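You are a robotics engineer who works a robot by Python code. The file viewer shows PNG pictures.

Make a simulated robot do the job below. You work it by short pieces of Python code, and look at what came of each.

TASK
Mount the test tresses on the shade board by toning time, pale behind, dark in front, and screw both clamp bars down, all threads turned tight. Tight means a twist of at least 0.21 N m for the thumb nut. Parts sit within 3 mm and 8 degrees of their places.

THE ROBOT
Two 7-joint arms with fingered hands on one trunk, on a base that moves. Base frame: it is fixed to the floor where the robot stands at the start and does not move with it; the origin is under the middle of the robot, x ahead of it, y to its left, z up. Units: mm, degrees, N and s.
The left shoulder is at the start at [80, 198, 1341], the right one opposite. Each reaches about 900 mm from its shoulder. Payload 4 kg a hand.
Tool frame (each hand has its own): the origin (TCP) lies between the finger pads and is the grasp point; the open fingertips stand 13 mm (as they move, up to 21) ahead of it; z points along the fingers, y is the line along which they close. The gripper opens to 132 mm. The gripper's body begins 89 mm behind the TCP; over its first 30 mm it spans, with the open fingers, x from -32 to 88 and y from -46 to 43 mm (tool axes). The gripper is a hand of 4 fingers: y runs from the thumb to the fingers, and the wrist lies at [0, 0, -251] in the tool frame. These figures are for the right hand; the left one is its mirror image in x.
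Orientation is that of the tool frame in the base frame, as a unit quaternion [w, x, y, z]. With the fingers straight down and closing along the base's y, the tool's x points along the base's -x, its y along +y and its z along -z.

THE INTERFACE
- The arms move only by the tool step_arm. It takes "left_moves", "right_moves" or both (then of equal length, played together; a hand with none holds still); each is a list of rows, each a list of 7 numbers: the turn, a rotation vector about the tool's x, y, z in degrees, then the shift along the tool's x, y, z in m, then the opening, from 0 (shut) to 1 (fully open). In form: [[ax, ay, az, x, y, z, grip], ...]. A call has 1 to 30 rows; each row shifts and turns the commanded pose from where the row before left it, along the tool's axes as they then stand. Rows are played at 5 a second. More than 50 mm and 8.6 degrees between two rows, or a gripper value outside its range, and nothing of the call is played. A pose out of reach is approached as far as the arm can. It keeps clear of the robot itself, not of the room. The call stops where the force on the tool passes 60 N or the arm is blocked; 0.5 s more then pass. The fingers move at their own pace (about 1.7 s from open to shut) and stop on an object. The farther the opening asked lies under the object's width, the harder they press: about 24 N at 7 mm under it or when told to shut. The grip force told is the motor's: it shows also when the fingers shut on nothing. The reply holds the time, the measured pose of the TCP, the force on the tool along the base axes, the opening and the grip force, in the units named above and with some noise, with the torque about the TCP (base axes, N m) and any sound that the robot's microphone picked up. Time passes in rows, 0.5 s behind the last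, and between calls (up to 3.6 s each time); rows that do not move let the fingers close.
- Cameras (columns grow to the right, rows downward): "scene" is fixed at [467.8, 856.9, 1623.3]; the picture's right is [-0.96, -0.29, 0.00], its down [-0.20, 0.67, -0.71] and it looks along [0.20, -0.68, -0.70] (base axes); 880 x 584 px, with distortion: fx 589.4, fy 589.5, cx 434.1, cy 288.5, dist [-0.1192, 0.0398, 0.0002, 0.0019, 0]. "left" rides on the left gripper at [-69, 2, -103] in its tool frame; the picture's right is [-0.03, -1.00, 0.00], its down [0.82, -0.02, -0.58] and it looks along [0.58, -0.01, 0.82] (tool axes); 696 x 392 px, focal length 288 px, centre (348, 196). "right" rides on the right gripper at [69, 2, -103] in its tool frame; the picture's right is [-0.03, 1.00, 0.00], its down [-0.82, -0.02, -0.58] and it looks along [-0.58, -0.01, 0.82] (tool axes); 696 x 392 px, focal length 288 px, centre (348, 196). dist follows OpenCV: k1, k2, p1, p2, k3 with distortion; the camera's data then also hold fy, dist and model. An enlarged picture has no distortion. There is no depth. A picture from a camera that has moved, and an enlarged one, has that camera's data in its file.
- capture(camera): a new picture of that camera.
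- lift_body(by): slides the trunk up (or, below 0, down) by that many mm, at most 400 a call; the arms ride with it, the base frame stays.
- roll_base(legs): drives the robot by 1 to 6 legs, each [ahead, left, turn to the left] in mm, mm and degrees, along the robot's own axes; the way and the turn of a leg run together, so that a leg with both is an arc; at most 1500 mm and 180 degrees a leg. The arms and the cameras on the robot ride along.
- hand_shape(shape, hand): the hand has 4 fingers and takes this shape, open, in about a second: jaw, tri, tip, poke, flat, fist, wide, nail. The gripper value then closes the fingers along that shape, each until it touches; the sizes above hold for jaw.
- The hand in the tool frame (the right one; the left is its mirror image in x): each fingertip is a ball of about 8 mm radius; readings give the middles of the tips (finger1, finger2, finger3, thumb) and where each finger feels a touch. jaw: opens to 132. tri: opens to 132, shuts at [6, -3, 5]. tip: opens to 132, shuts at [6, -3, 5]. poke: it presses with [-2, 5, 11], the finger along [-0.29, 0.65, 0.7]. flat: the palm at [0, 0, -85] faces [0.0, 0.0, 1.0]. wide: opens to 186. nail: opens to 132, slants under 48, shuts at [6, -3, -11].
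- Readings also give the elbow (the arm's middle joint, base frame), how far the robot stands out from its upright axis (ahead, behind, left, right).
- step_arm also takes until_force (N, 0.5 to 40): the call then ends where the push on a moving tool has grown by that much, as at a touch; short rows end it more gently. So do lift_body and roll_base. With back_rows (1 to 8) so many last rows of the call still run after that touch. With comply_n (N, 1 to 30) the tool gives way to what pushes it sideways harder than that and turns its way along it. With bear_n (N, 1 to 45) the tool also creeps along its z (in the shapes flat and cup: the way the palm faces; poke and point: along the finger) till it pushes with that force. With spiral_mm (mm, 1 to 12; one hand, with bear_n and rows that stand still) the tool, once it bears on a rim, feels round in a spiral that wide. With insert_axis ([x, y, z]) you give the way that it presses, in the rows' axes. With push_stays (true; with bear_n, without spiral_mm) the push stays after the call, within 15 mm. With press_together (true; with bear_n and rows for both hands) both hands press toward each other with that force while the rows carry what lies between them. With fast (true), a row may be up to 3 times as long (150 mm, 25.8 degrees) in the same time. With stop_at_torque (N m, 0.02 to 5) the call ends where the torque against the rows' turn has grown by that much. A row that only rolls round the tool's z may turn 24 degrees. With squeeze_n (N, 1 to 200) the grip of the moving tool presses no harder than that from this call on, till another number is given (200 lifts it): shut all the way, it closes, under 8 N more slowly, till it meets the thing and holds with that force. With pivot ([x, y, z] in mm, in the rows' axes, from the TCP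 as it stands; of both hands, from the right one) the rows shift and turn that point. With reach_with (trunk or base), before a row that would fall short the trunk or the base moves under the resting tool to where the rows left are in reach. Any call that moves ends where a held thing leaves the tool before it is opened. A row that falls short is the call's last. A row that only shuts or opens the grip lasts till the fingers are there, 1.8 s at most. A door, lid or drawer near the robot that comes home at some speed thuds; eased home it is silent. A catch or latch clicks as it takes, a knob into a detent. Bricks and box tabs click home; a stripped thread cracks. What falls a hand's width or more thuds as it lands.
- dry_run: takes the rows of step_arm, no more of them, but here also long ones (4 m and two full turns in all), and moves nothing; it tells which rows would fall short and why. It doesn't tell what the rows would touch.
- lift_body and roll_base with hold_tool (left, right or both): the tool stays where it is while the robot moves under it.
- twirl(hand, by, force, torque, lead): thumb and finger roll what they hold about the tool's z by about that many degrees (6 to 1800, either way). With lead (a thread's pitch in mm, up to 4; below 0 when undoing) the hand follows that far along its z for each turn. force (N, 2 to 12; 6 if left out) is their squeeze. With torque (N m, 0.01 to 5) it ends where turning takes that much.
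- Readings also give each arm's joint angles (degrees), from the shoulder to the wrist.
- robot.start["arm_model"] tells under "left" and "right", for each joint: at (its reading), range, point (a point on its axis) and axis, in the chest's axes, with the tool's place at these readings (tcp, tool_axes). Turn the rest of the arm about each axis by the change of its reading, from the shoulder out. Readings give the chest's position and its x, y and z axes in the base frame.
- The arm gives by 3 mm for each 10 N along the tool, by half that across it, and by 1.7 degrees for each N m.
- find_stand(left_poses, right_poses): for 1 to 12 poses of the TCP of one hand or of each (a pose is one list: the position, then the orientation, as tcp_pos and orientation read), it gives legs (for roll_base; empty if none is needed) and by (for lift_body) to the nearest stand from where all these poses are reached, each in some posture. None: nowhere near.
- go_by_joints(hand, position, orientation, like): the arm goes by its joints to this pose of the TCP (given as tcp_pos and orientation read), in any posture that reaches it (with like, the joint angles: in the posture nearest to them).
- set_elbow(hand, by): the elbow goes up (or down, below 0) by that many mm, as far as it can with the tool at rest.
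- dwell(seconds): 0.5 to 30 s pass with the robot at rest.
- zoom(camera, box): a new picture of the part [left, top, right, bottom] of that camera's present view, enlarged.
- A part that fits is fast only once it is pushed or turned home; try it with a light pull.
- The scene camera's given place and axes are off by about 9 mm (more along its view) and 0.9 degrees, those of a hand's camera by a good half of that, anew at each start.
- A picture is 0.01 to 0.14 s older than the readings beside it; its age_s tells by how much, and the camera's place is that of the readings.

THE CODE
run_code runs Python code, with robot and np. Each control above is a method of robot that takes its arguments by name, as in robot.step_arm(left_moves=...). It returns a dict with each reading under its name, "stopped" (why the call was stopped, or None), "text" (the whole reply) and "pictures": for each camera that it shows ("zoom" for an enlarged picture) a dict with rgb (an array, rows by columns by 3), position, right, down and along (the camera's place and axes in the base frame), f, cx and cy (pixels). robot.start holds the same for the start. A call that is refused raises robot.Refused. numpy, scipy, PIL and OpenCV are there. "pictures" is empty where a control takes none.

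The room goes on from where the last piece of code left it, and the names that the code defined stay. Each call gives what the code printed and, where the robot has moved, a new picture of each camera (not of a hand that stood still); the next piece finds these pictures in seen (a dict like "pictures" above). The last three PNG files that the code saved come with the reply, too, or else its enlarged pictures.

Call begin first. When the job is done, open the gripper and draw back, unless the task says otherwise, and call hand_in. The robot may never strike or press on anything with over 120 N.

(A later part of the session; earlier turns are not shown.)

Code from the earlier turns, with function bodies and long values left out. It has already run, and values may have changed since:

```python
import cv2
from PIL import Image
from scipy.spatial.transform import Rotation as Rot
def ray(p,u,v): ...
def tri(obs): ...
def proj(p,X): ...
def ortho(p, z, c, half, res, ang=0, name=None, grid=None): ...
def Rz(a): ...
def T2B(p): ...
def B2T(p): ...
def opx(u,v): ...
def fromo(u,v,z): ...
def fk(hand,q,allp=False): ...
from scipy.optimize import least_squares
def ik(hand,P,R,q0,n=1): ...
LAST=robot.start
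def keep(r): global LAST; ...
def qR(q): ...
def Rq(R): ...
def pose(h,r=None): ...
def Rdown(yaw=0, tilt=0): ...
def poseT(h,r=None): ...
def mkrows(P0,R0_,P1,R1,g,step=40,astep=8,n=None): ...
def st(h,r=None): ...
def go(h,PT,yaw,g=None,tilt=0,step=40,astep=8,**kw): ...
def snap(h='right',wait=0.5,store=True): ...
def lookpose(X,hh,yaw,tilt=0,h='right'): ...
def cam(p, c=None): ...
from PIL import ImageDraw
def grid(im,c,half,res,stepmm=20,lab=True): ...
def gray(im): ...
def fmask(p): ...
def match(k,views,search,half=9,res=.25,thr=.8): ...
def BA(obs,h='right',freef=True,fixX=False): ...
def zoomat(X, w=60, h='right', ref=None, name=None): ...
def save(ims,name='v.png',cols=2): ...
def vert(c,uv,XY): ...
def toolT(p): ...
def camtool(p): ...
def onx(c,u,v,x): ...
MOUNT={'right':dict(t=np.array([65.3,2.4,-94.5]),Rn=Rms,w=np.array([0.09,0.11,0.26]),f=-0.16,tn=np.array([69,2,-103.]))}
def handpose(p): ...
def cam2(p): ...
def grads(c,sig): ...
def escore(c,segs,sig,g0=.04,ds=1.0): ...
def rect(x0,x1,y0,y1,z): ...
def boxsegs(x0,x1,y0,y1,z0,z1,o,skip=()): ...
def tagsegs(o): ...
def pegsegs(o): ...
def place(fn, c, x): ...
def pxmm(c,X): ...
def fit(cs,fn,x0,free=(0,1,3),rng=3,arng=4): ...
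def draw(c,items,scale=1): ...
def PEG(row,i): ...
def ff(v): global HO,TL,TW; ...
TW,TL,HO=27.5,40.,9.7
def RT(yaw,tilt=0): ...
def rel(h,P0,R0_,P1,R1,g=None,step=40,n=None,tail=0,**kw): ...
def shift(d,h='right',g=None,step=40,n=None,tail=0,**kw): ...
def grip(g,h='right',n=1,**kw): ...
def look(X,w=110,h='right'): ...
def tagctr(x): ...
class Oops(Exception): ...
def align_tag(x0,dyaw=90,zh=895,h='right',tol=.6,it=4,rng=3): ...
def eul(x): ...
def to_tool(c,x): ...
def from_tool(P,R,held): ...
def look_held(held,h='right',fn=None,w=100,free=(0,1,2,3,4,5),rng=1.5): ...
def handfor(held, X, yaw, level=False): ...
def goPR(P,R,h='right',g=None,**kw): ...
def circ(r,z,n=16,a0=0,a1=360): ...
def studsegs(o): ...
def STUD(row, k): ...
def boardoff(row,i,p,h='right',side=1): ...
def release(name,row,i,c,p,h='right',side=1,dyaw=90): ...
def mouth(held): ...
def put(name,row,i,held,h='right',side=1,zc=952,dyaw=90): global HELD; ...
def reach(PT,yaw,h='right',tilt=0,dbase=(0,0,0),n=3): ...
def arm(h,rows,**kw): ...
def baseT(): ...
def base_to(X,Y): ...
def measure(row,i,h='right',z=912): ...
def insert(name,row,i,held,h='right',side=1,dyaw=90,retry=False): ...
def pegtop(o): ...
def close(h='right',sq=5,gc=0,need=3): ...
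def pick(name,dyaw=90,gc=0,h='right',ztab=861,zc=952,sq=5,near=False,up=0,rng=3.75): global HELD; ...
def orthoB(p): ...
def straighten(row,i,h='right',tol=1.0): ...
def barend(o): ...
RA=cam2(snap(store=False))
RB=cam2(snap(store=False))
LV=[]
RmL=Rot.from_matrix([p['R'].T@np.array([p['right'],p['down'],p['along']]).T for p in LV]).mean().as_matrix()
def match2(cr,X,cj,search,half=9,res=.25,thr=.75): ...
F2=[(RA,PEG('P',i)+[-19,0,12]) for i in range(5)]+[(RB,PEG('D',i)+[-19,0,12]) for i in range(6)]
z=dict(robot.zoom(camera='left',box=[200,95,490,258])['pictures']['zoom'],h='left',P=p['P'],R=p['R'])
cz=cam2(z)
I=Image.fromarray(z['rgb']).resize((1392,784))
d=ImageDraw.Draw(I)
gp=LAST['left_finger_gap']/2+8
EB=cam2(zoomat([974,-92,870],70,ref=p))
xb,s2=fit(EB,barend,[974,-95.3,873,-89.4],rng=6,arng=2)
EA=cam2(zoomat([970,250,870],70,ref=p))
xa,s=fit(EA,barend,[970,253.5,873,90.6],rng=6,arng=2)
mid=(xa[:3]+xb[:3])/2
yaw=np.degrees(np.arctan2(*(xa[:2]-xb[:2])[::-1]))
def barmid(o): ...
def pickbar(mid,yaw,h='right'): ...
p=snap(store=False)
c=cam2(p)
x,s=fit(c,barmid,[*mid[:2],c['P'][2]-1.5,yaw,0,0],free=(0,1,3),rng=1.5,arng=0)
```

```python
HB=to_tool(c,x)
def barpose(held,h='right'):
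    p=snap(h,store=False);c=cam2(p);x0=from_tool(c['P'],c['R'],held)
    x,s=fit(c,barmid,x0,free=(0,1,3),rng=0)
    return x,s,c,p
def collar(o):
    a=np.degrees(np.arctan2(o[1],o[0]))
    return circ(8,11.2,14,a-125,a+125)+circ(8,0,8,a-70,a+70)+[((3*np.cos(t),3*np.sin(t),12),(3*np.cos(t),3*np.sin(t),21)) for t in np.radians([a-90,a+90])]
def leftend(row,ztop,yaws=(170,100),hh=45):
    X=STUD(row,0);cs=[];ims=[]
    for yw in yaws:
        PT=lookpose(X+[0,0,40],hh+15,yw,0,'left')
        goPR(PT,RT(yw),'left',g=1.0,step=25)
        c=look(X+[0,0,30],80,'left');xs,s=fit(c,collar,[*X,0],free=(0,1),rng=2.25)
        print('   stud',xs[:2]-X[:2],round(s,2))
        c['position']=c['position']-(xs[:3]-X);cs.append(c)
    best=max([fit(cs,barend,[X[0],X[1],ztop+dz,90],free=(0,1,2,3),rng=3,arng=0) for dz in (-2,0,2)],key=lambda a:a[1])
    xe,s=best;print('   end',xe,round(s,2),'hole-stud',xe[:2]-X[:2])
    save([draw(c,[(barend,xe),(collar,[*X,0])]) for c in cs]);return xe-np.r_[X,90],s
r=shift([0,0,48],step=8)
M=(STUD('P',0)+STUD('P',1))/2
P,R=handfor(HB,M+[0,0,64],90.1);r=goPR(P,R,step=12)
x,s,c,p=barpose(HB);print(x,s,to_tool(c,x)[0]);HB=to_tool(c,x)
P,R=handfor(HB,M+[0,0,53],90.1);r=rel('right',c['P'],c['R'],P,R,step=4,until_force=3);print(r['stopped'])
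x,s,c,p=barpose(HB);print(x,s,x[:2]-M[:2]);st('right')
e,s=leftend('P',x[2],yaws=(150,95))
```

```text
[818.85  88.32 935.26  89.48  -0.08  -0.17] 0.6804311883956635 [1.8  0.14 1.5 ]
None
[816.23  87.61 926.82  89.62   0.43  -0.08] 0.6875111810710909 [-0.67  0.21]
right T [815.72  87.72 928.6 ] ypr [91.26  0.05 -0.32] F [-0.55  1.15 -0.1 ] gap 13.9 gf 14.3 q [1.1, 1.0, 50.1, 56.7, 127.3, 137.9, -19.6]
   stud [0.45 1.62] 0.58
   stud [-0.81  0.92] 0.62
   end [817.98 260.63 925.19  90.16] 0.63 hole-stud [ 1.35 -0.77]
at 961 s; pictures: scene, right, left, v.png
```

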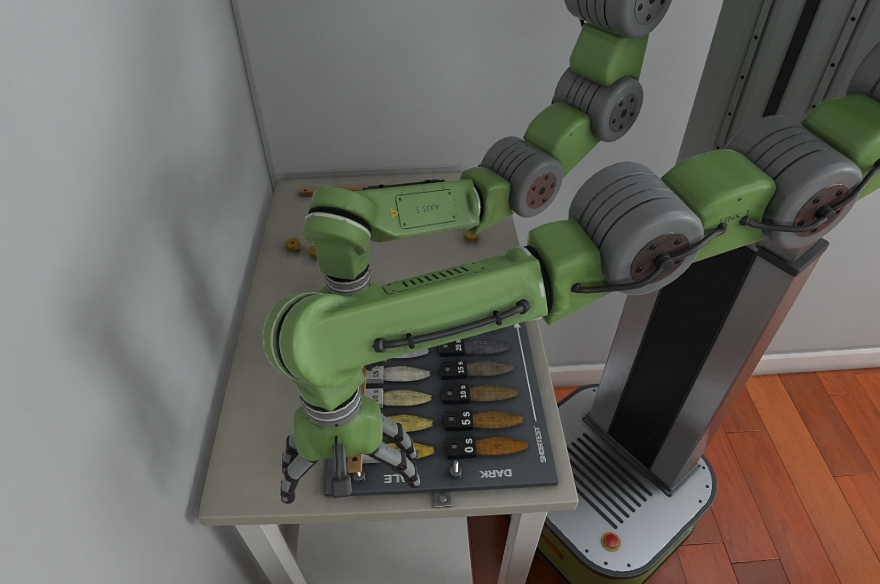

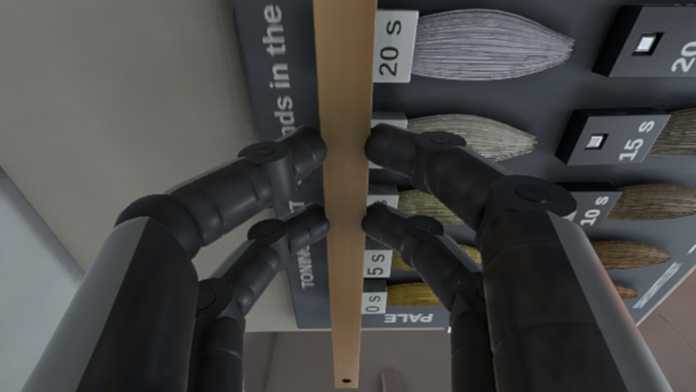

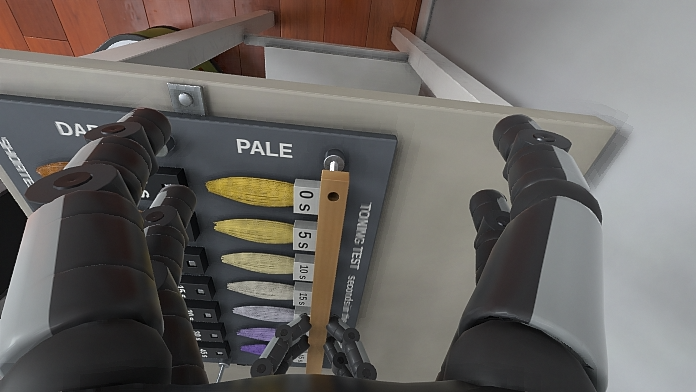

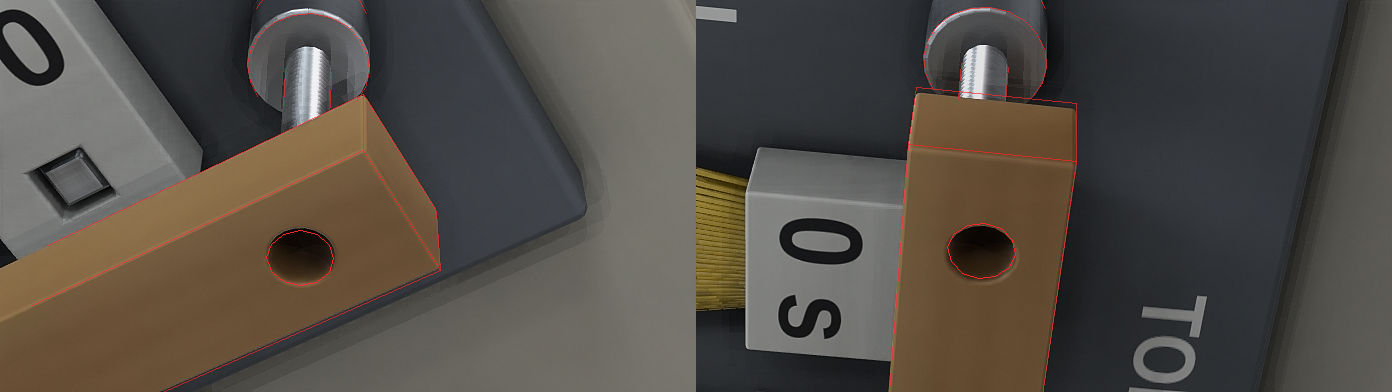

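```python
def localoff(p,items,h='right'):
    o=[]
    for row,i in items:
        X=PEG(row,i);cn=cam2(zoomat(X+[0,0,11],50,h,ref=p));xn,s=fit(cn,pegtop,[*X,0],free=(0,1),rng=2.25);o.append(np.r_[xn[:2]-X[:2],s])
    return np.array(o)
print(localoff(p,[('D',3),('D',4)]))
def barcorr(c,x,d,dyaw,dz=0,roll=0):
    # turn about the bar's middle
    Q=Rz(dyaw)@Rot.from_euler('x',roll,degrees=True).as_matrix()
    P=x[:3]+Q@(c['P']-x[:3])+[d[0],d[1],dz];return rel('right',c['P'],c['R'],P,Q@c['R'],n=2)
barcorr(c,x,[0.2,0.6],0.48,dz=-1,roll=0.3)
x,s,c,p=barpose(HB);print(x,s,x[:2]-M[:2]);print(localoff(p,[('D',3),('D',4)]))
e,s=leftend('P',x[2],yaws=(95,150))
```

```text
[[0.98 0.37 0.84]
 [1.06 1.19 0.83]]
[815.11  85.64 925.94  89.98  -0.13  -0.25] 0.673466348954103 [-1.8  -1.76]
[[ 0.04 -0.14  0.83]
 [ 0.17  0.53  0.83]]
   stud [-1.41  1.38] 0.53
   stud [-0.64  1.66] 0.61
   end [816.54 261.2  926.25  90.54] 0.67 hole-stud [-0.09 -0.2 ]
at 967 s; pictures: scene, left, v.png
```

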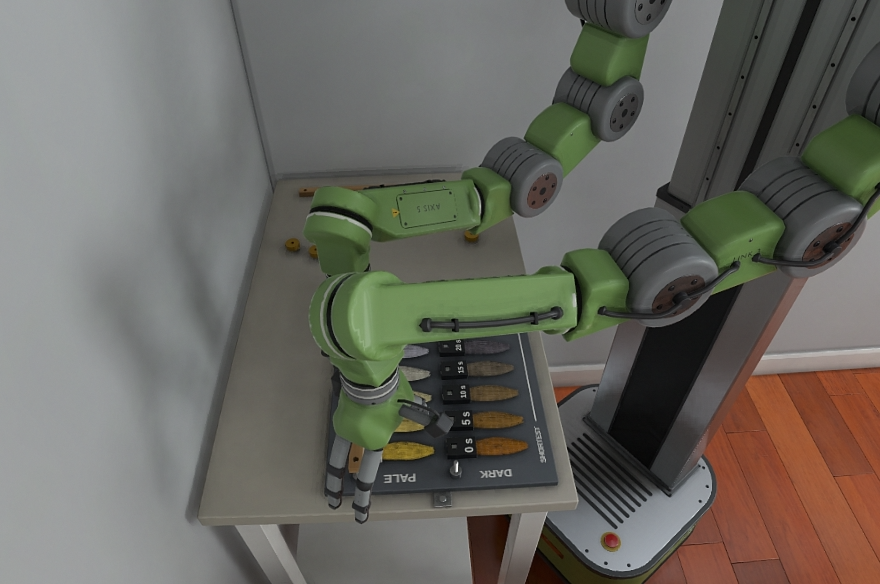

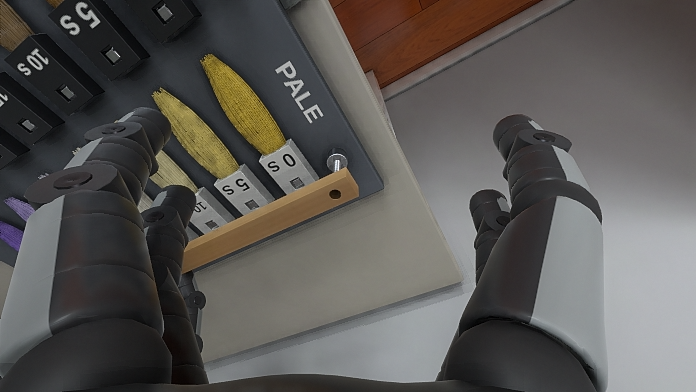

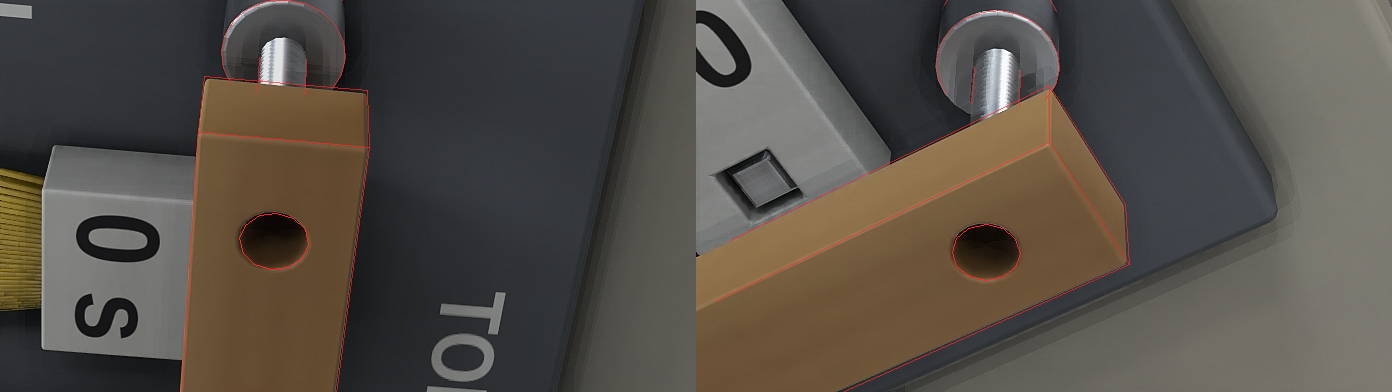

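```python
x,s,c,p=barpose(HB);print(x,s)
def taghair(o): return [((HO-TL,-TW/2,0),(HO-TL,TW/2,0)),((HO-TL,-TW/2,0),(-14,-TW/2,0)),((HO-TL,TW/2,0),(-14,TW/2,0))]
cz=cam2(zoomat([805,41,885],70,ref=p));xt,s=fit(cz,taghair,[816.2,42,885,-1.2],rng=2.25,arng=0);print(xt,s)
def baredges(o): return [((-60,y,0),(-20,y,0)) for y in(-9,9)]
xb_,s=fit(cz,baredges,x,free=(0,2),rng=0);print(xb_,s)
xb_,s=fit(cz,baredges,x,free=(0,),rng=0) if False else (xb_,s)
save([draw(cz,[(taghair,xt),(baredges,xb_)],2)])
```

```text
[815.1   85.33 925.94  89.95  -0.12  -0.25] 0.6708895858976321
[815.99  42.3  885.    -1.01] 0.8563540796918013
[815.27  85.33 922.6   89.95  -0.12  -0.25] 0.5246527412813855
at 968 s; pictures: scene, v.png
```

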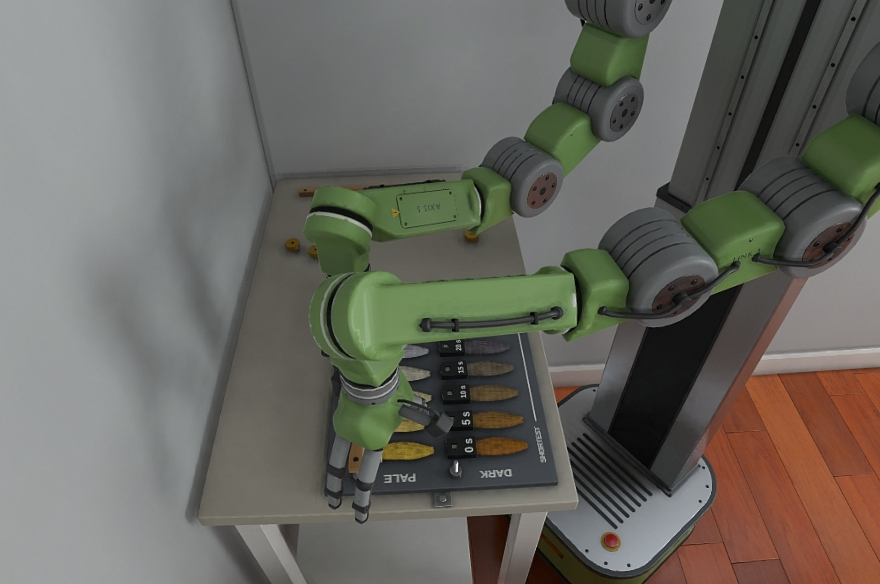

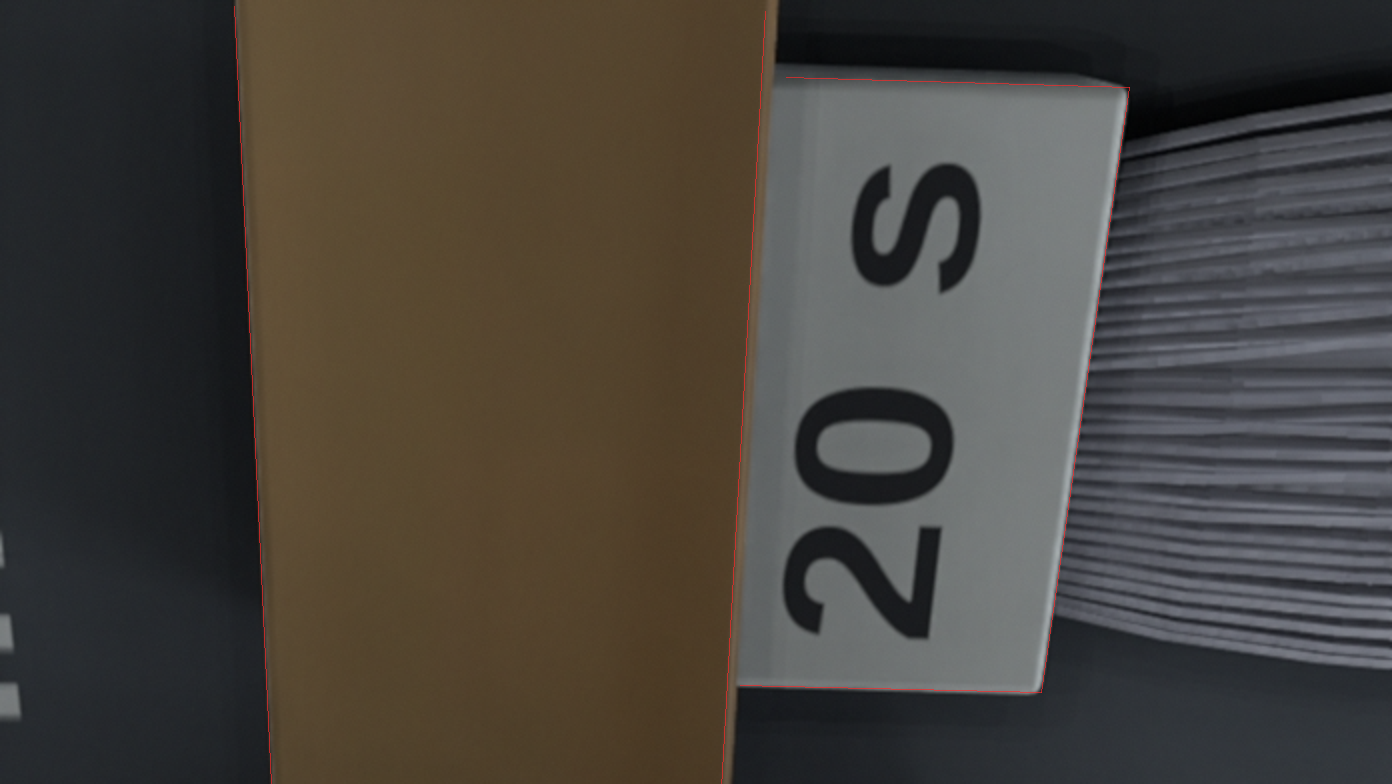

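```python
barcorr(c,x,[0.7,0.1],0.22,dz=-2)
r=shift([0,0,-14],step=.8,until_force=3);print(r['stopped']);st('right');print(r['right_ft_torque'])
c=look(STUD('P',0)+[0,0,25],80,'left');save([c]);x,s,c,p=barpose(HB);print(x,s)
```

```text
None
right T [816.83  88.18 910.2 ] ypr [91.99 -0.02  0.16] F [-0.23 -0.34 -0.8 ] gap 14.5 gf 14.4 q [1.2, 1.4, 46.6, 57.9, 130.7, 133.6, -17.4]
[0.01, 0.04, 0.01]
[816.96  89.16 909.03  90.16  -0.09  -0.27] 0.6688224170730069
at 974 s; pictures: scene, right, v.png
```

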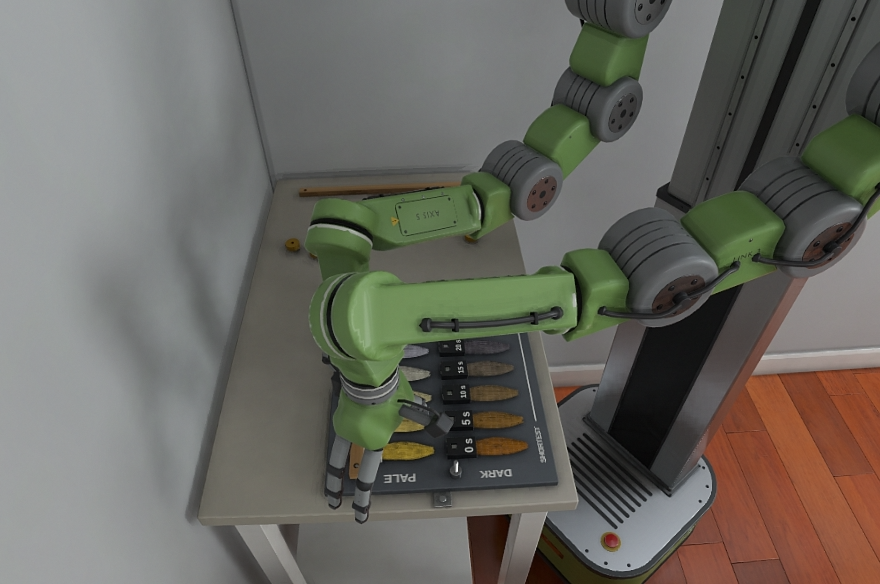

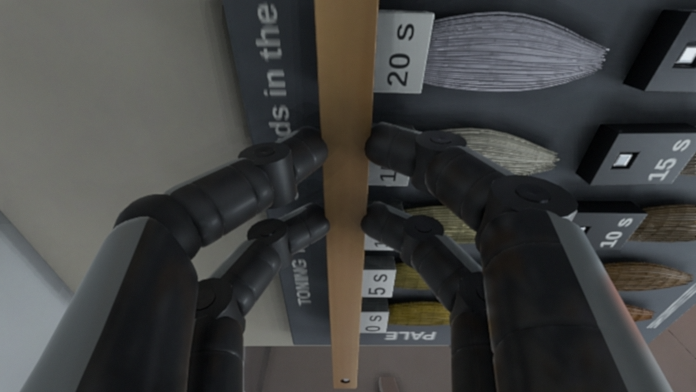

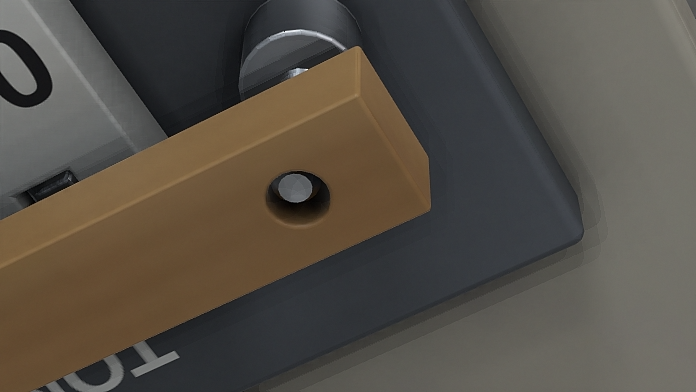

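```python
r=shift([0,0,-14],step=1,until_force=3);print(r['stopped']);st('right');print(r['right_ft_torque'])
z=B2T(pose('right')[0])[2]
if z>901: raise Oops('high')
r=shift([0,0,1]);r=grip(.24,n=2);r=shift([0,0,45],step=8)
c1=look(STUD('P',0)+[0,0,25],80,'left')
r=go('left',[640,380,990],150,step=25)
r=go('right',[810,-125,950],90,step=30);c2=look(STUD('P',1)+[0,0,25],80)
print(fit(c1,barend,[*STUD('P',0)[:2],897,90],free=(0,1,2,3),rng=1.5,arng=0),fit(c2,barend,[*STUD('P',1)[:2],897,-90],free=(0,1,2,3),rng=1.5,arng=0))
save([c1,c2])
```

```text
stopped in row 14 (right hand): the force on the tool changed by as much as was asked; the commanded pose now lies on the row's line, as far along as the tool got
right T [814.15  88.69 897.5 ] ypr [91.99 -0.02  0.16] F [-0.32 -0.63 -0.1 ] gap 14.6 gf 13.9 q [1.2, 2.0, 44.4, 58.0, 132.4, 131.1, -15.7]
[-0.02, -0.01, 0.04]
(array([818.54, 261.85, 892.13,  90.4 ]), np.float64(0.6497546254932551)) (array([816.07, -87.01, 897.37, -89.99]), np.float64(0.7364538333731326))
at 986 s; pictures: scene, right, left, v.png
```

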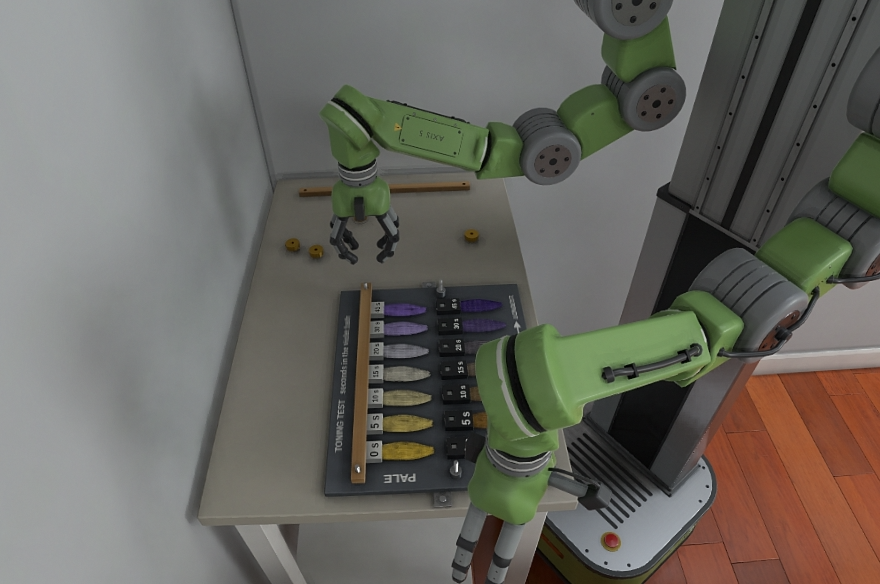

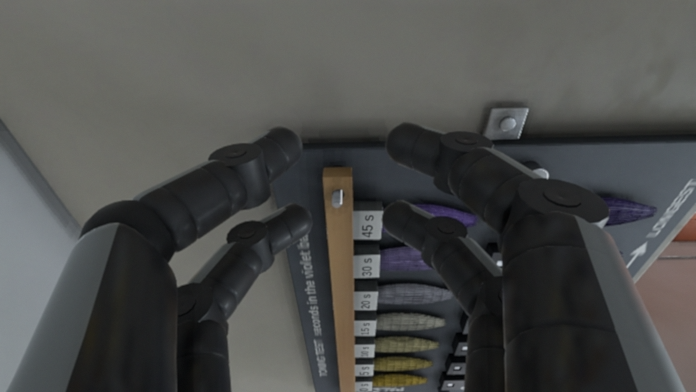

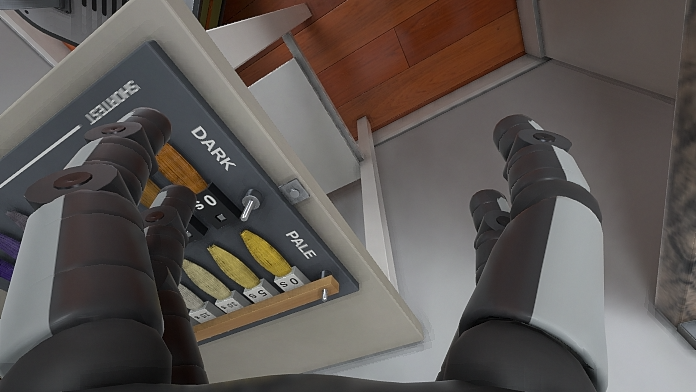

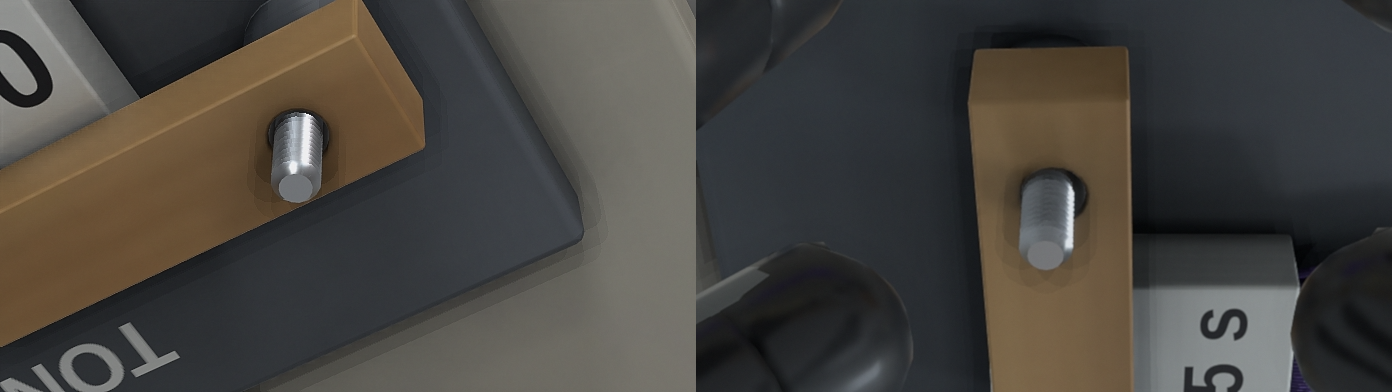

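```python
r=go('right',[860,-370,945],-15,g=.76,step=30);st('right')
p=snap(store=False);EA=cam2(zoomat([962,-426,870],80,ref=p));xa,s=fit(EA,barend,[964,-426,873,1],rng=6,arng=2)
r=go('right',[760,-370,975],20,step=30);st('right')
r=go('right',[770,-340,975],130,step=30);st('right')
p=snap(store=False);save([p],'o.png');EB=cam2(zoomat([616,-432,870],110,ref=p));xb,s2=fit(EB,barend,[615,-432,873,181],rng=6,arng=2)
print(xa,s,xb,s2,np.linalg.norm(xa[:2]-xb[:2]))
save([draw(EA,[(barend,xa)]),draw(EB,[(barend,xb)])])
```

```text
right T [ 860.85 -369.56  944.5 ] ypr [-15.3    0.04   0.25] F [0.07 0.51 0.6 ] gap 100.6 gf 0.1 q [60.6, 8.2, 39.8, 64.0, 121.3, 146.3, 21.1]
right T [ 760.   -369.07  974.8 ] ypr [20.32 -0.12 -0.23] F [-0.05  0.76 -0.1 ] gap 100.6 gf 0.0 q [67.1, -20.7, 67.8, 67.7, 116.1, 152.5, -26.0]
right T [ 770.79 -340.21  974.6 ] ypr [129.84  -0.19  -0.13] F [-0.45 -0.37 -0.8 ] gap 100.6 gf 0.0 q [62.5, -30.3, 85.0, 53.1, 128.1, 137.2, -118.9]
[ 964.81 -425.98  873.      0.  ] 0.6303987740294364 [ 616.86 -427.38  873.    180.32] 0.46720578151703973 347.9578967537792
at 996 s; pictures: scene, right, o.png, v.png
```

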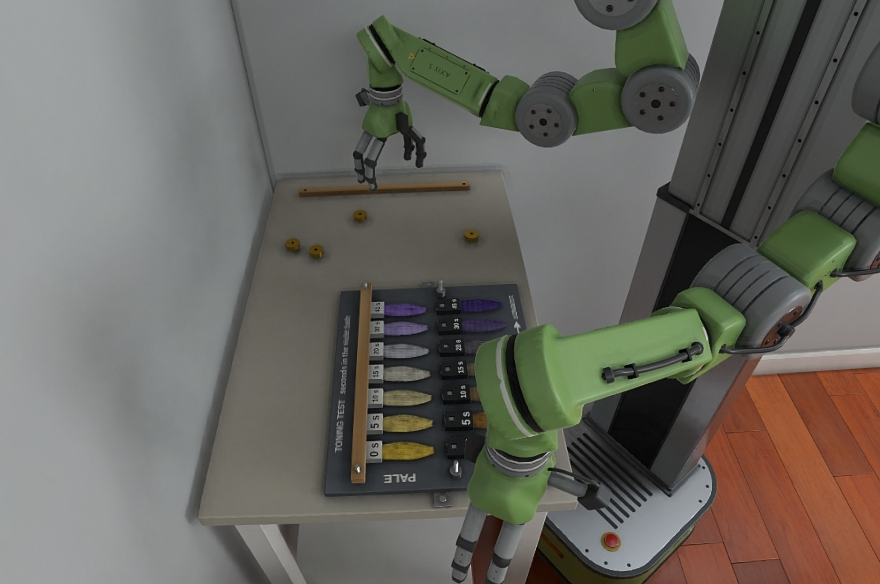

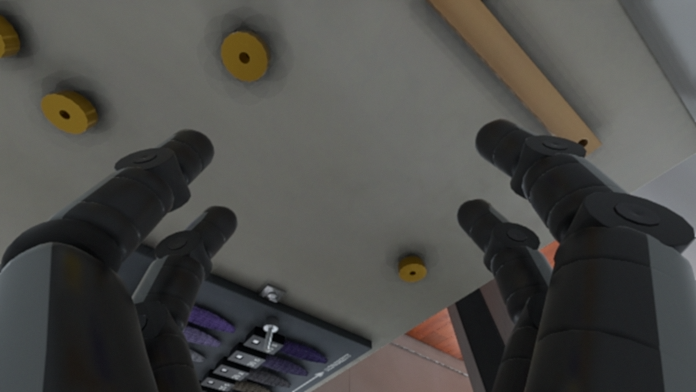

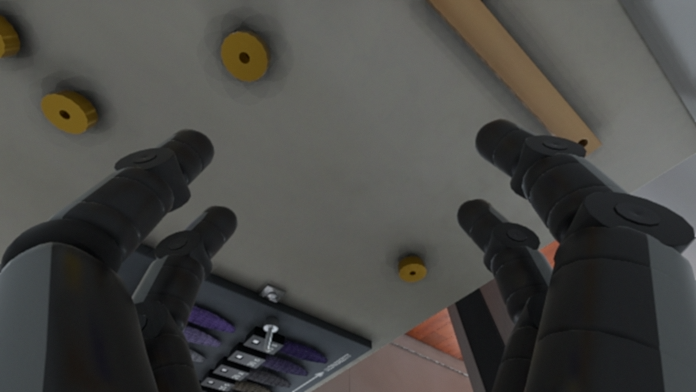

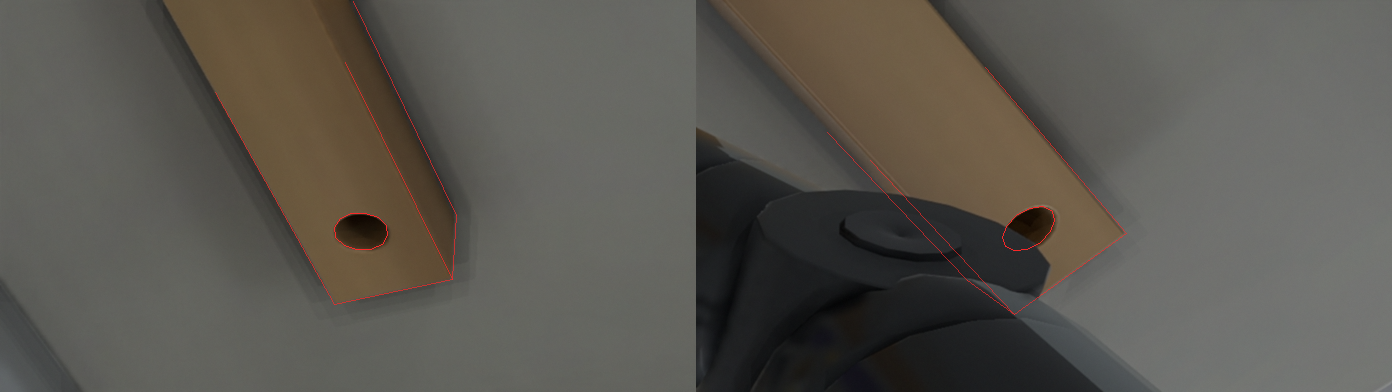

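```python
mid=(xa[:3]+xb[:3])/2;yaw=np.degrees(np.arctan2(*(xa[:2]-xb[:2])[::-1]));print(mid,yaw)
r=go('right',[785,-345,960],yaw,step=30)
r=goPR([mid[0],mid[1]-9-12+58,900],RT(yaw),step=10,until_force=4);print(r['stopped'])
p=snap(store=False);c=cam2(p);print(c['P'])
r=rel('right',c['P'],c['R'],[mid[0],mid[1]-9-12+58,876.5],RT(yaw),step=3,until_force=3);print(r['stopped']);st('right')
if B2T(pose('right')[0])[2]>879: raise Oops('high')
r=shift([0,30,0],step=2,until_force=4);print(r['stopped']);st('right')
r=shift([0,-3,0]);r=shift([0,0,50],step=8)
r=go('right',[830,-385,935],0,step=15)
p=snap(store=False);EA=cam2(zoomat([962,-400,870],80,ref=p));xa,s=fit(EA,barend,[964.8,-400,873,0],rng=6,arng=2)
c=cam2(p);x,s2=fit(c,barmid,[mid[0],xa[1],873,xa[3]],free=(0,1,3),rng=2.25,arng=2);print(xa,s,x,s2)
save([draw(EA,[(barend,xa)]),draw(c,[(barmid,x)])])
```

```text
[ 790.83 -426.68  873.  ] 0.23101925187570396
None
[ 793.37 -389.3   898.48]
None
right T [ 790.3  -390.31  877.2 ] ypr [ 0.03 -0.11 -0.02] F [-0.17 -0.79  0.4 ] gap 100.6 gf 0.0 q [67.4, -3.8, 36.7, 70.4, 133.6, 129.2, 11.3]
None
right T [ 787.77 -359.25  878.  ] ypr [ 0.03 -0.23 -0.04] F [ 0.09 -0.35 -0.5 ] gap 100.7 gf 0.0 q [63.8, -7.3, 37.6, 73.8, 132.7, 130.6, 14.1]
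[ 963.64 -401.77  873.     -0.22] 0.6326603406126192 [ 789.87 -401.18  873.     -0.11] 0.5703424538141499
at 1013 s; pictures: scene, right, v.png
```

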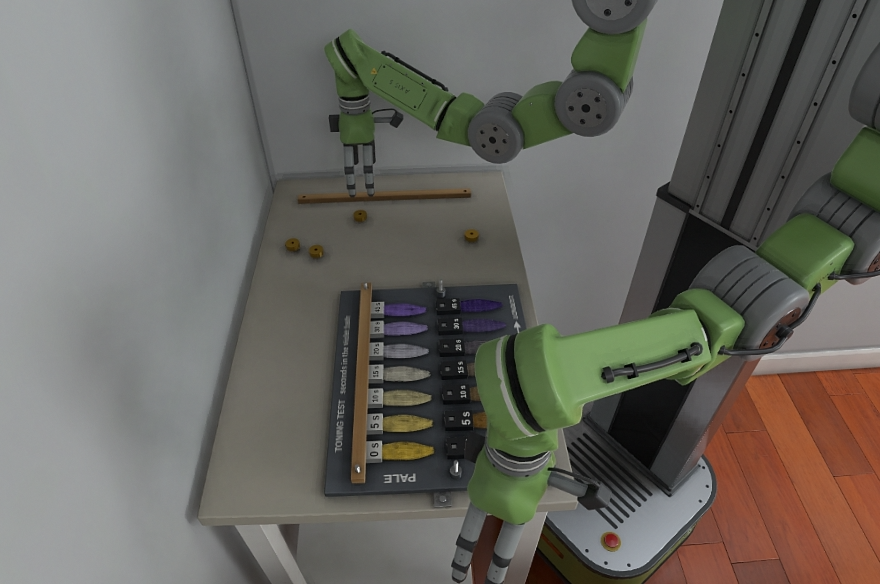

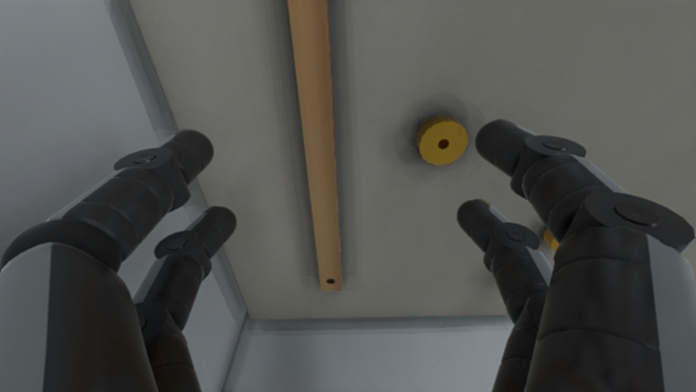

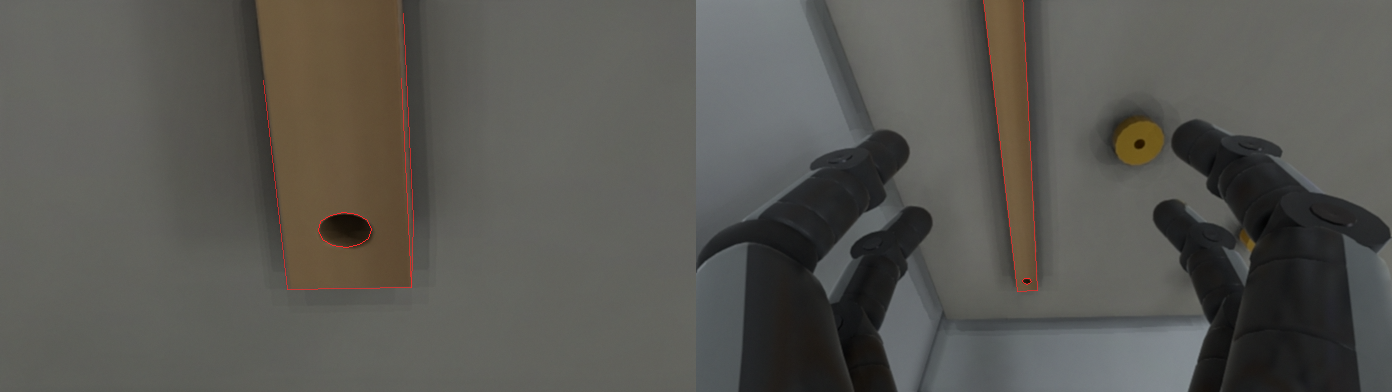

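```python
mid=np.array([790.3,-401.2,873]);yaw=-0.1
r=go('right',[795,-398,925],yaw,g=.23,step=15);r=grip(.23,n=2)
cg=pickbar(mid,yaw)
p=snap(store=False);c=cam2(p);x,s=fit(c,barmid,[*mid[:2],c['P'][2]-1.5,yaw,0,0],free=(0,1,3),rng=1.5,arng=0);print(x,s,to_tool(c,x)[0]);HB=to_tool(c,x)
if s<.45: raise Oops()
r=shift([0,0,55],step=8)
r=goPR([780,-190,948],RT(5),step=18)
M=(STUD('D',0)+STUD('D',1))/2
P,R=handfor(HB,M+[0,0,72],90.1);r=goPR(P,R,n=22)
x,s,c,p=barpose(HB);print(x,s,to_tool(c,x)[0]);HB=to_tool(c,x)
P,R=handfor(HB,M+[-.3,0,53],90.1);r=rel('right',c['P'],c['R'],P,R,step=4,until_force=3);print(r['stopped'])
x,s,c,p=barpose(HB);print(x,s,x[:2]-M[:2]);st('right')
e,s=leftend('D',x[2],yaws=(150,95))
```

```text
bar [ 789.66 -400.74  873.     -0.19] 0.62 [ 790.78 -398.99  904.1 ]
  bar [ 787.06 -400.94  873.     -0.16] 0.61 [ 790.17 -401.23  892.45]
right T [ 788.5  -401.55  874.9 ] ypr [ 0.25 -0.02  0.11] F [-0.04 -0.41  1.1 ] gap 30.2 gf 0.2 q [68.7, -1.0, 33.8, 72.5, 131.0, 133.2, 7.3]
  at grip [-0.69 -0.28  2.31]
right T [ 788.5  -401.55  874.7 ] ypr [ 0.25  0.   -0.  ] F [-0.53  0.92  0.3 ] gap 14.4 gf 14.2 q [68.6, -1.0, 33.8, 72.5, 131.0, 133.1, 7.3]
[[18.0, 8.5, 5.0], [-17.8, 8.8, 4.9], [-17.2, -8.3, 4.9], [17.9, -9.1, 5.3]]
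right T [ 788.84 -402.72  888.7 ] ypr [ 0.25 -0.02  0.11] F [-0.55 -0.97  0.  ] gap 14.4 gf 13.8 q [68.7, -1.6, 36.4, 72.6, 128.5, 136.7, 4.7]
[ 791.94 -401.51  887.37   -0.44    0.      0.  ] 0.5320836603330319 [-2.25  0.2   1.5 ]
[684.93  88.89 946.41  89.91  -0.18  -0.03] 0.639340225598525 [-2.22  0.25  1.5 ]
None
[683.8   85.   924.18  90.33   0.38   0.14] 0.6875582703817065 [-1.1 -2.4]
right T [682.63  81.97 925.4 ] ypr [91.    0.03 -0.16] F [-0.52 -0.88 -0.2 ] gap 14.4 gf 14.1 q [-10.2, -24.7, 58.3, 75.9, 124.9, 141.3, -10.5]
   stud [-0.91  0.75] 0.57
   stud [-0.29 -0.39] 0.64
   end [683.17 257.5  924.72  91.37] 0.65 hole-stud [-1.46 -3.9 ]
at 1042 s; pictures: scene, right, left, v.png
```

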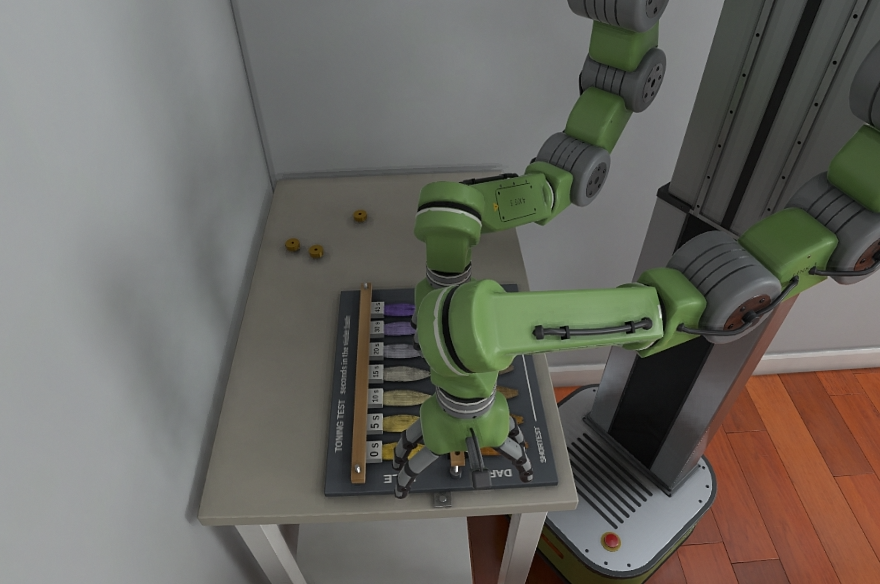

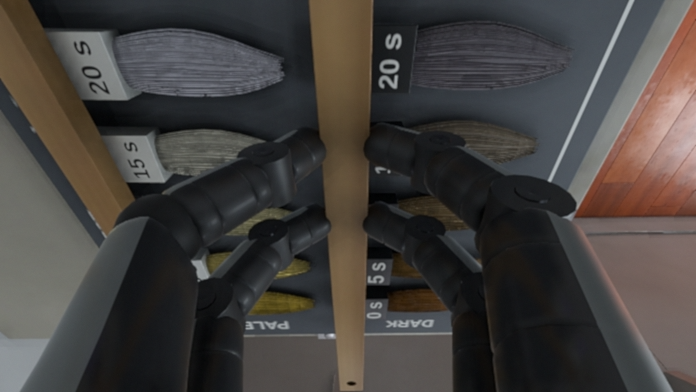

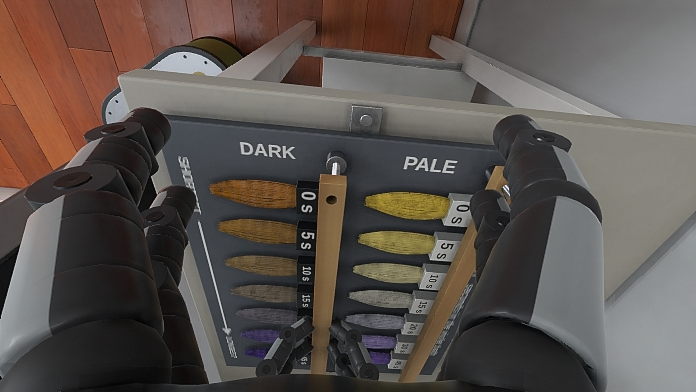

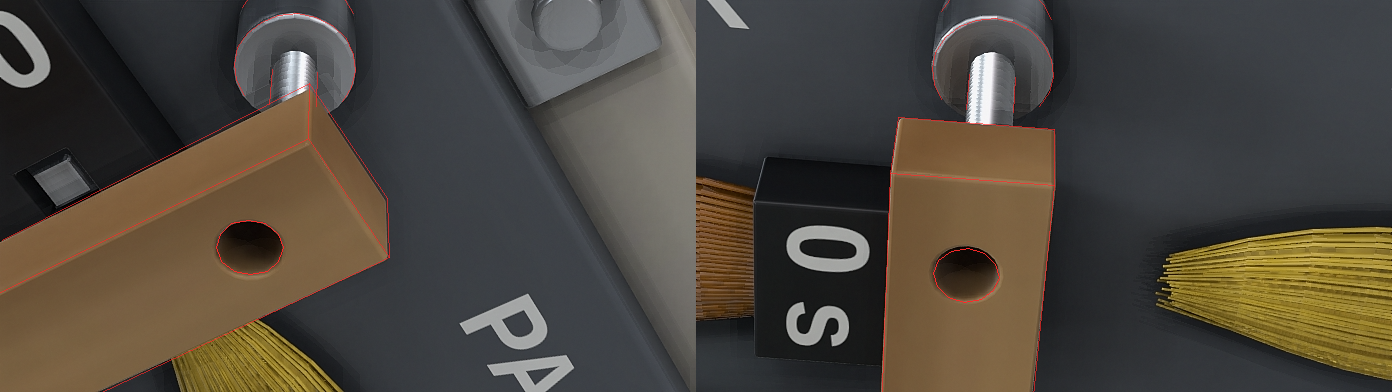

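```python
barcorr(c,x,[0.9,3.9],-0.18,dz=0,roll=0)
x,s,c,p=barpose(HB);print(x,s,x[:2]-M[:2])
cz=cam2(zoomat([675,41,885],70,ref=p));xt,s=fit(cz,taghair,[684.5,41,885,-.6],rng=2.25,arng=0);print(xt,s)
e,s=leftend('D',x[2],yaws=(95,150))
```

```text
[685.58  90.64 924.72  90.39   0.26   0.12] 0.7034743016533256 [0.67 3.24]
[685.37  42.47 885.    -0.68] 0.7845121482708977
   stud [-0.71 -0.21] 0.54
   stud [-0.42  0.49] 0.57
   end [684.47 261.96 925.32  91.16] 0.7 hole-stud [-0.16  0.56]
at 1047 s; pictures: scene, right, left, v.png
```

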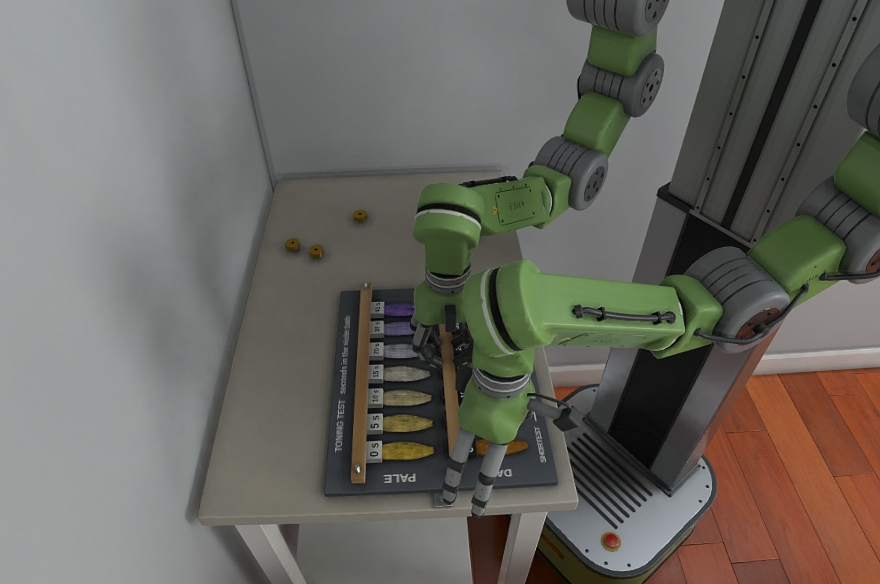

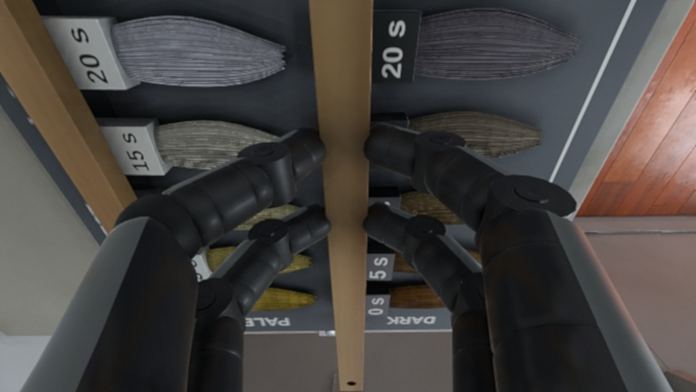

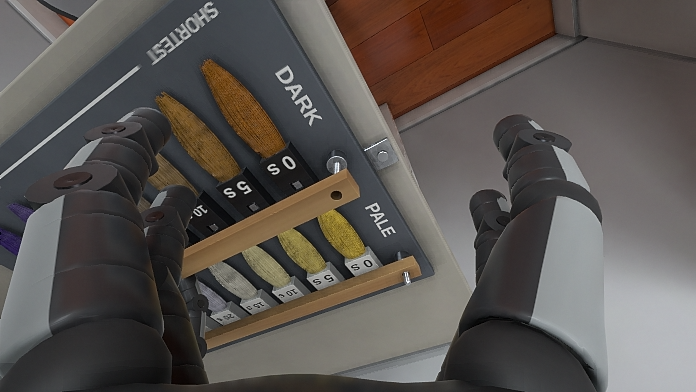

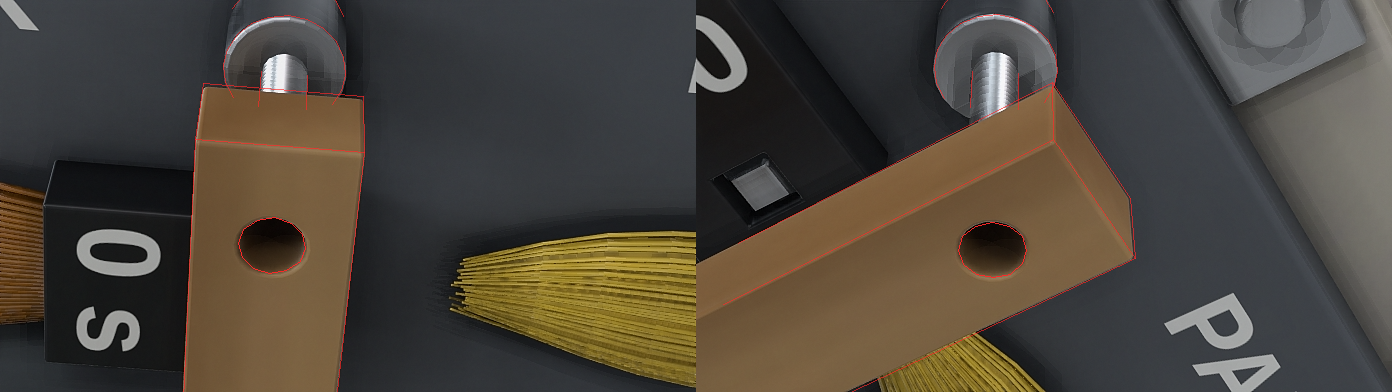

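```python
barcorr(c,x,[-0.3,-0.3],-0.17,dz=-1)
r=shift([0,0,-14],step=.8,until_force=3);print(r['stopped']);st('right');print(r['right_ft_torque'])
c=look(STUD('D',0)+[0,0,25],80,'left');save([c]);x,s,c,p=barpose(HB);print(x,s)
```

```text
None
right T [684.47  87.57 910.7 ] ypr [90.59  0.05 -0.32] F [-1.61 -0.07  0.4 ] gap 14.4 gf 14.1 q [-10.5, -21.2, 53.3, 78.5, 123.0, 143.8, -11.8]
[0.02, 0.04, 0.02]
[684.87  90.76 909.25  90.2    0.35   0.11] 0.6940633239097413
at 1053 s; pictures: scene, right, v.png
```

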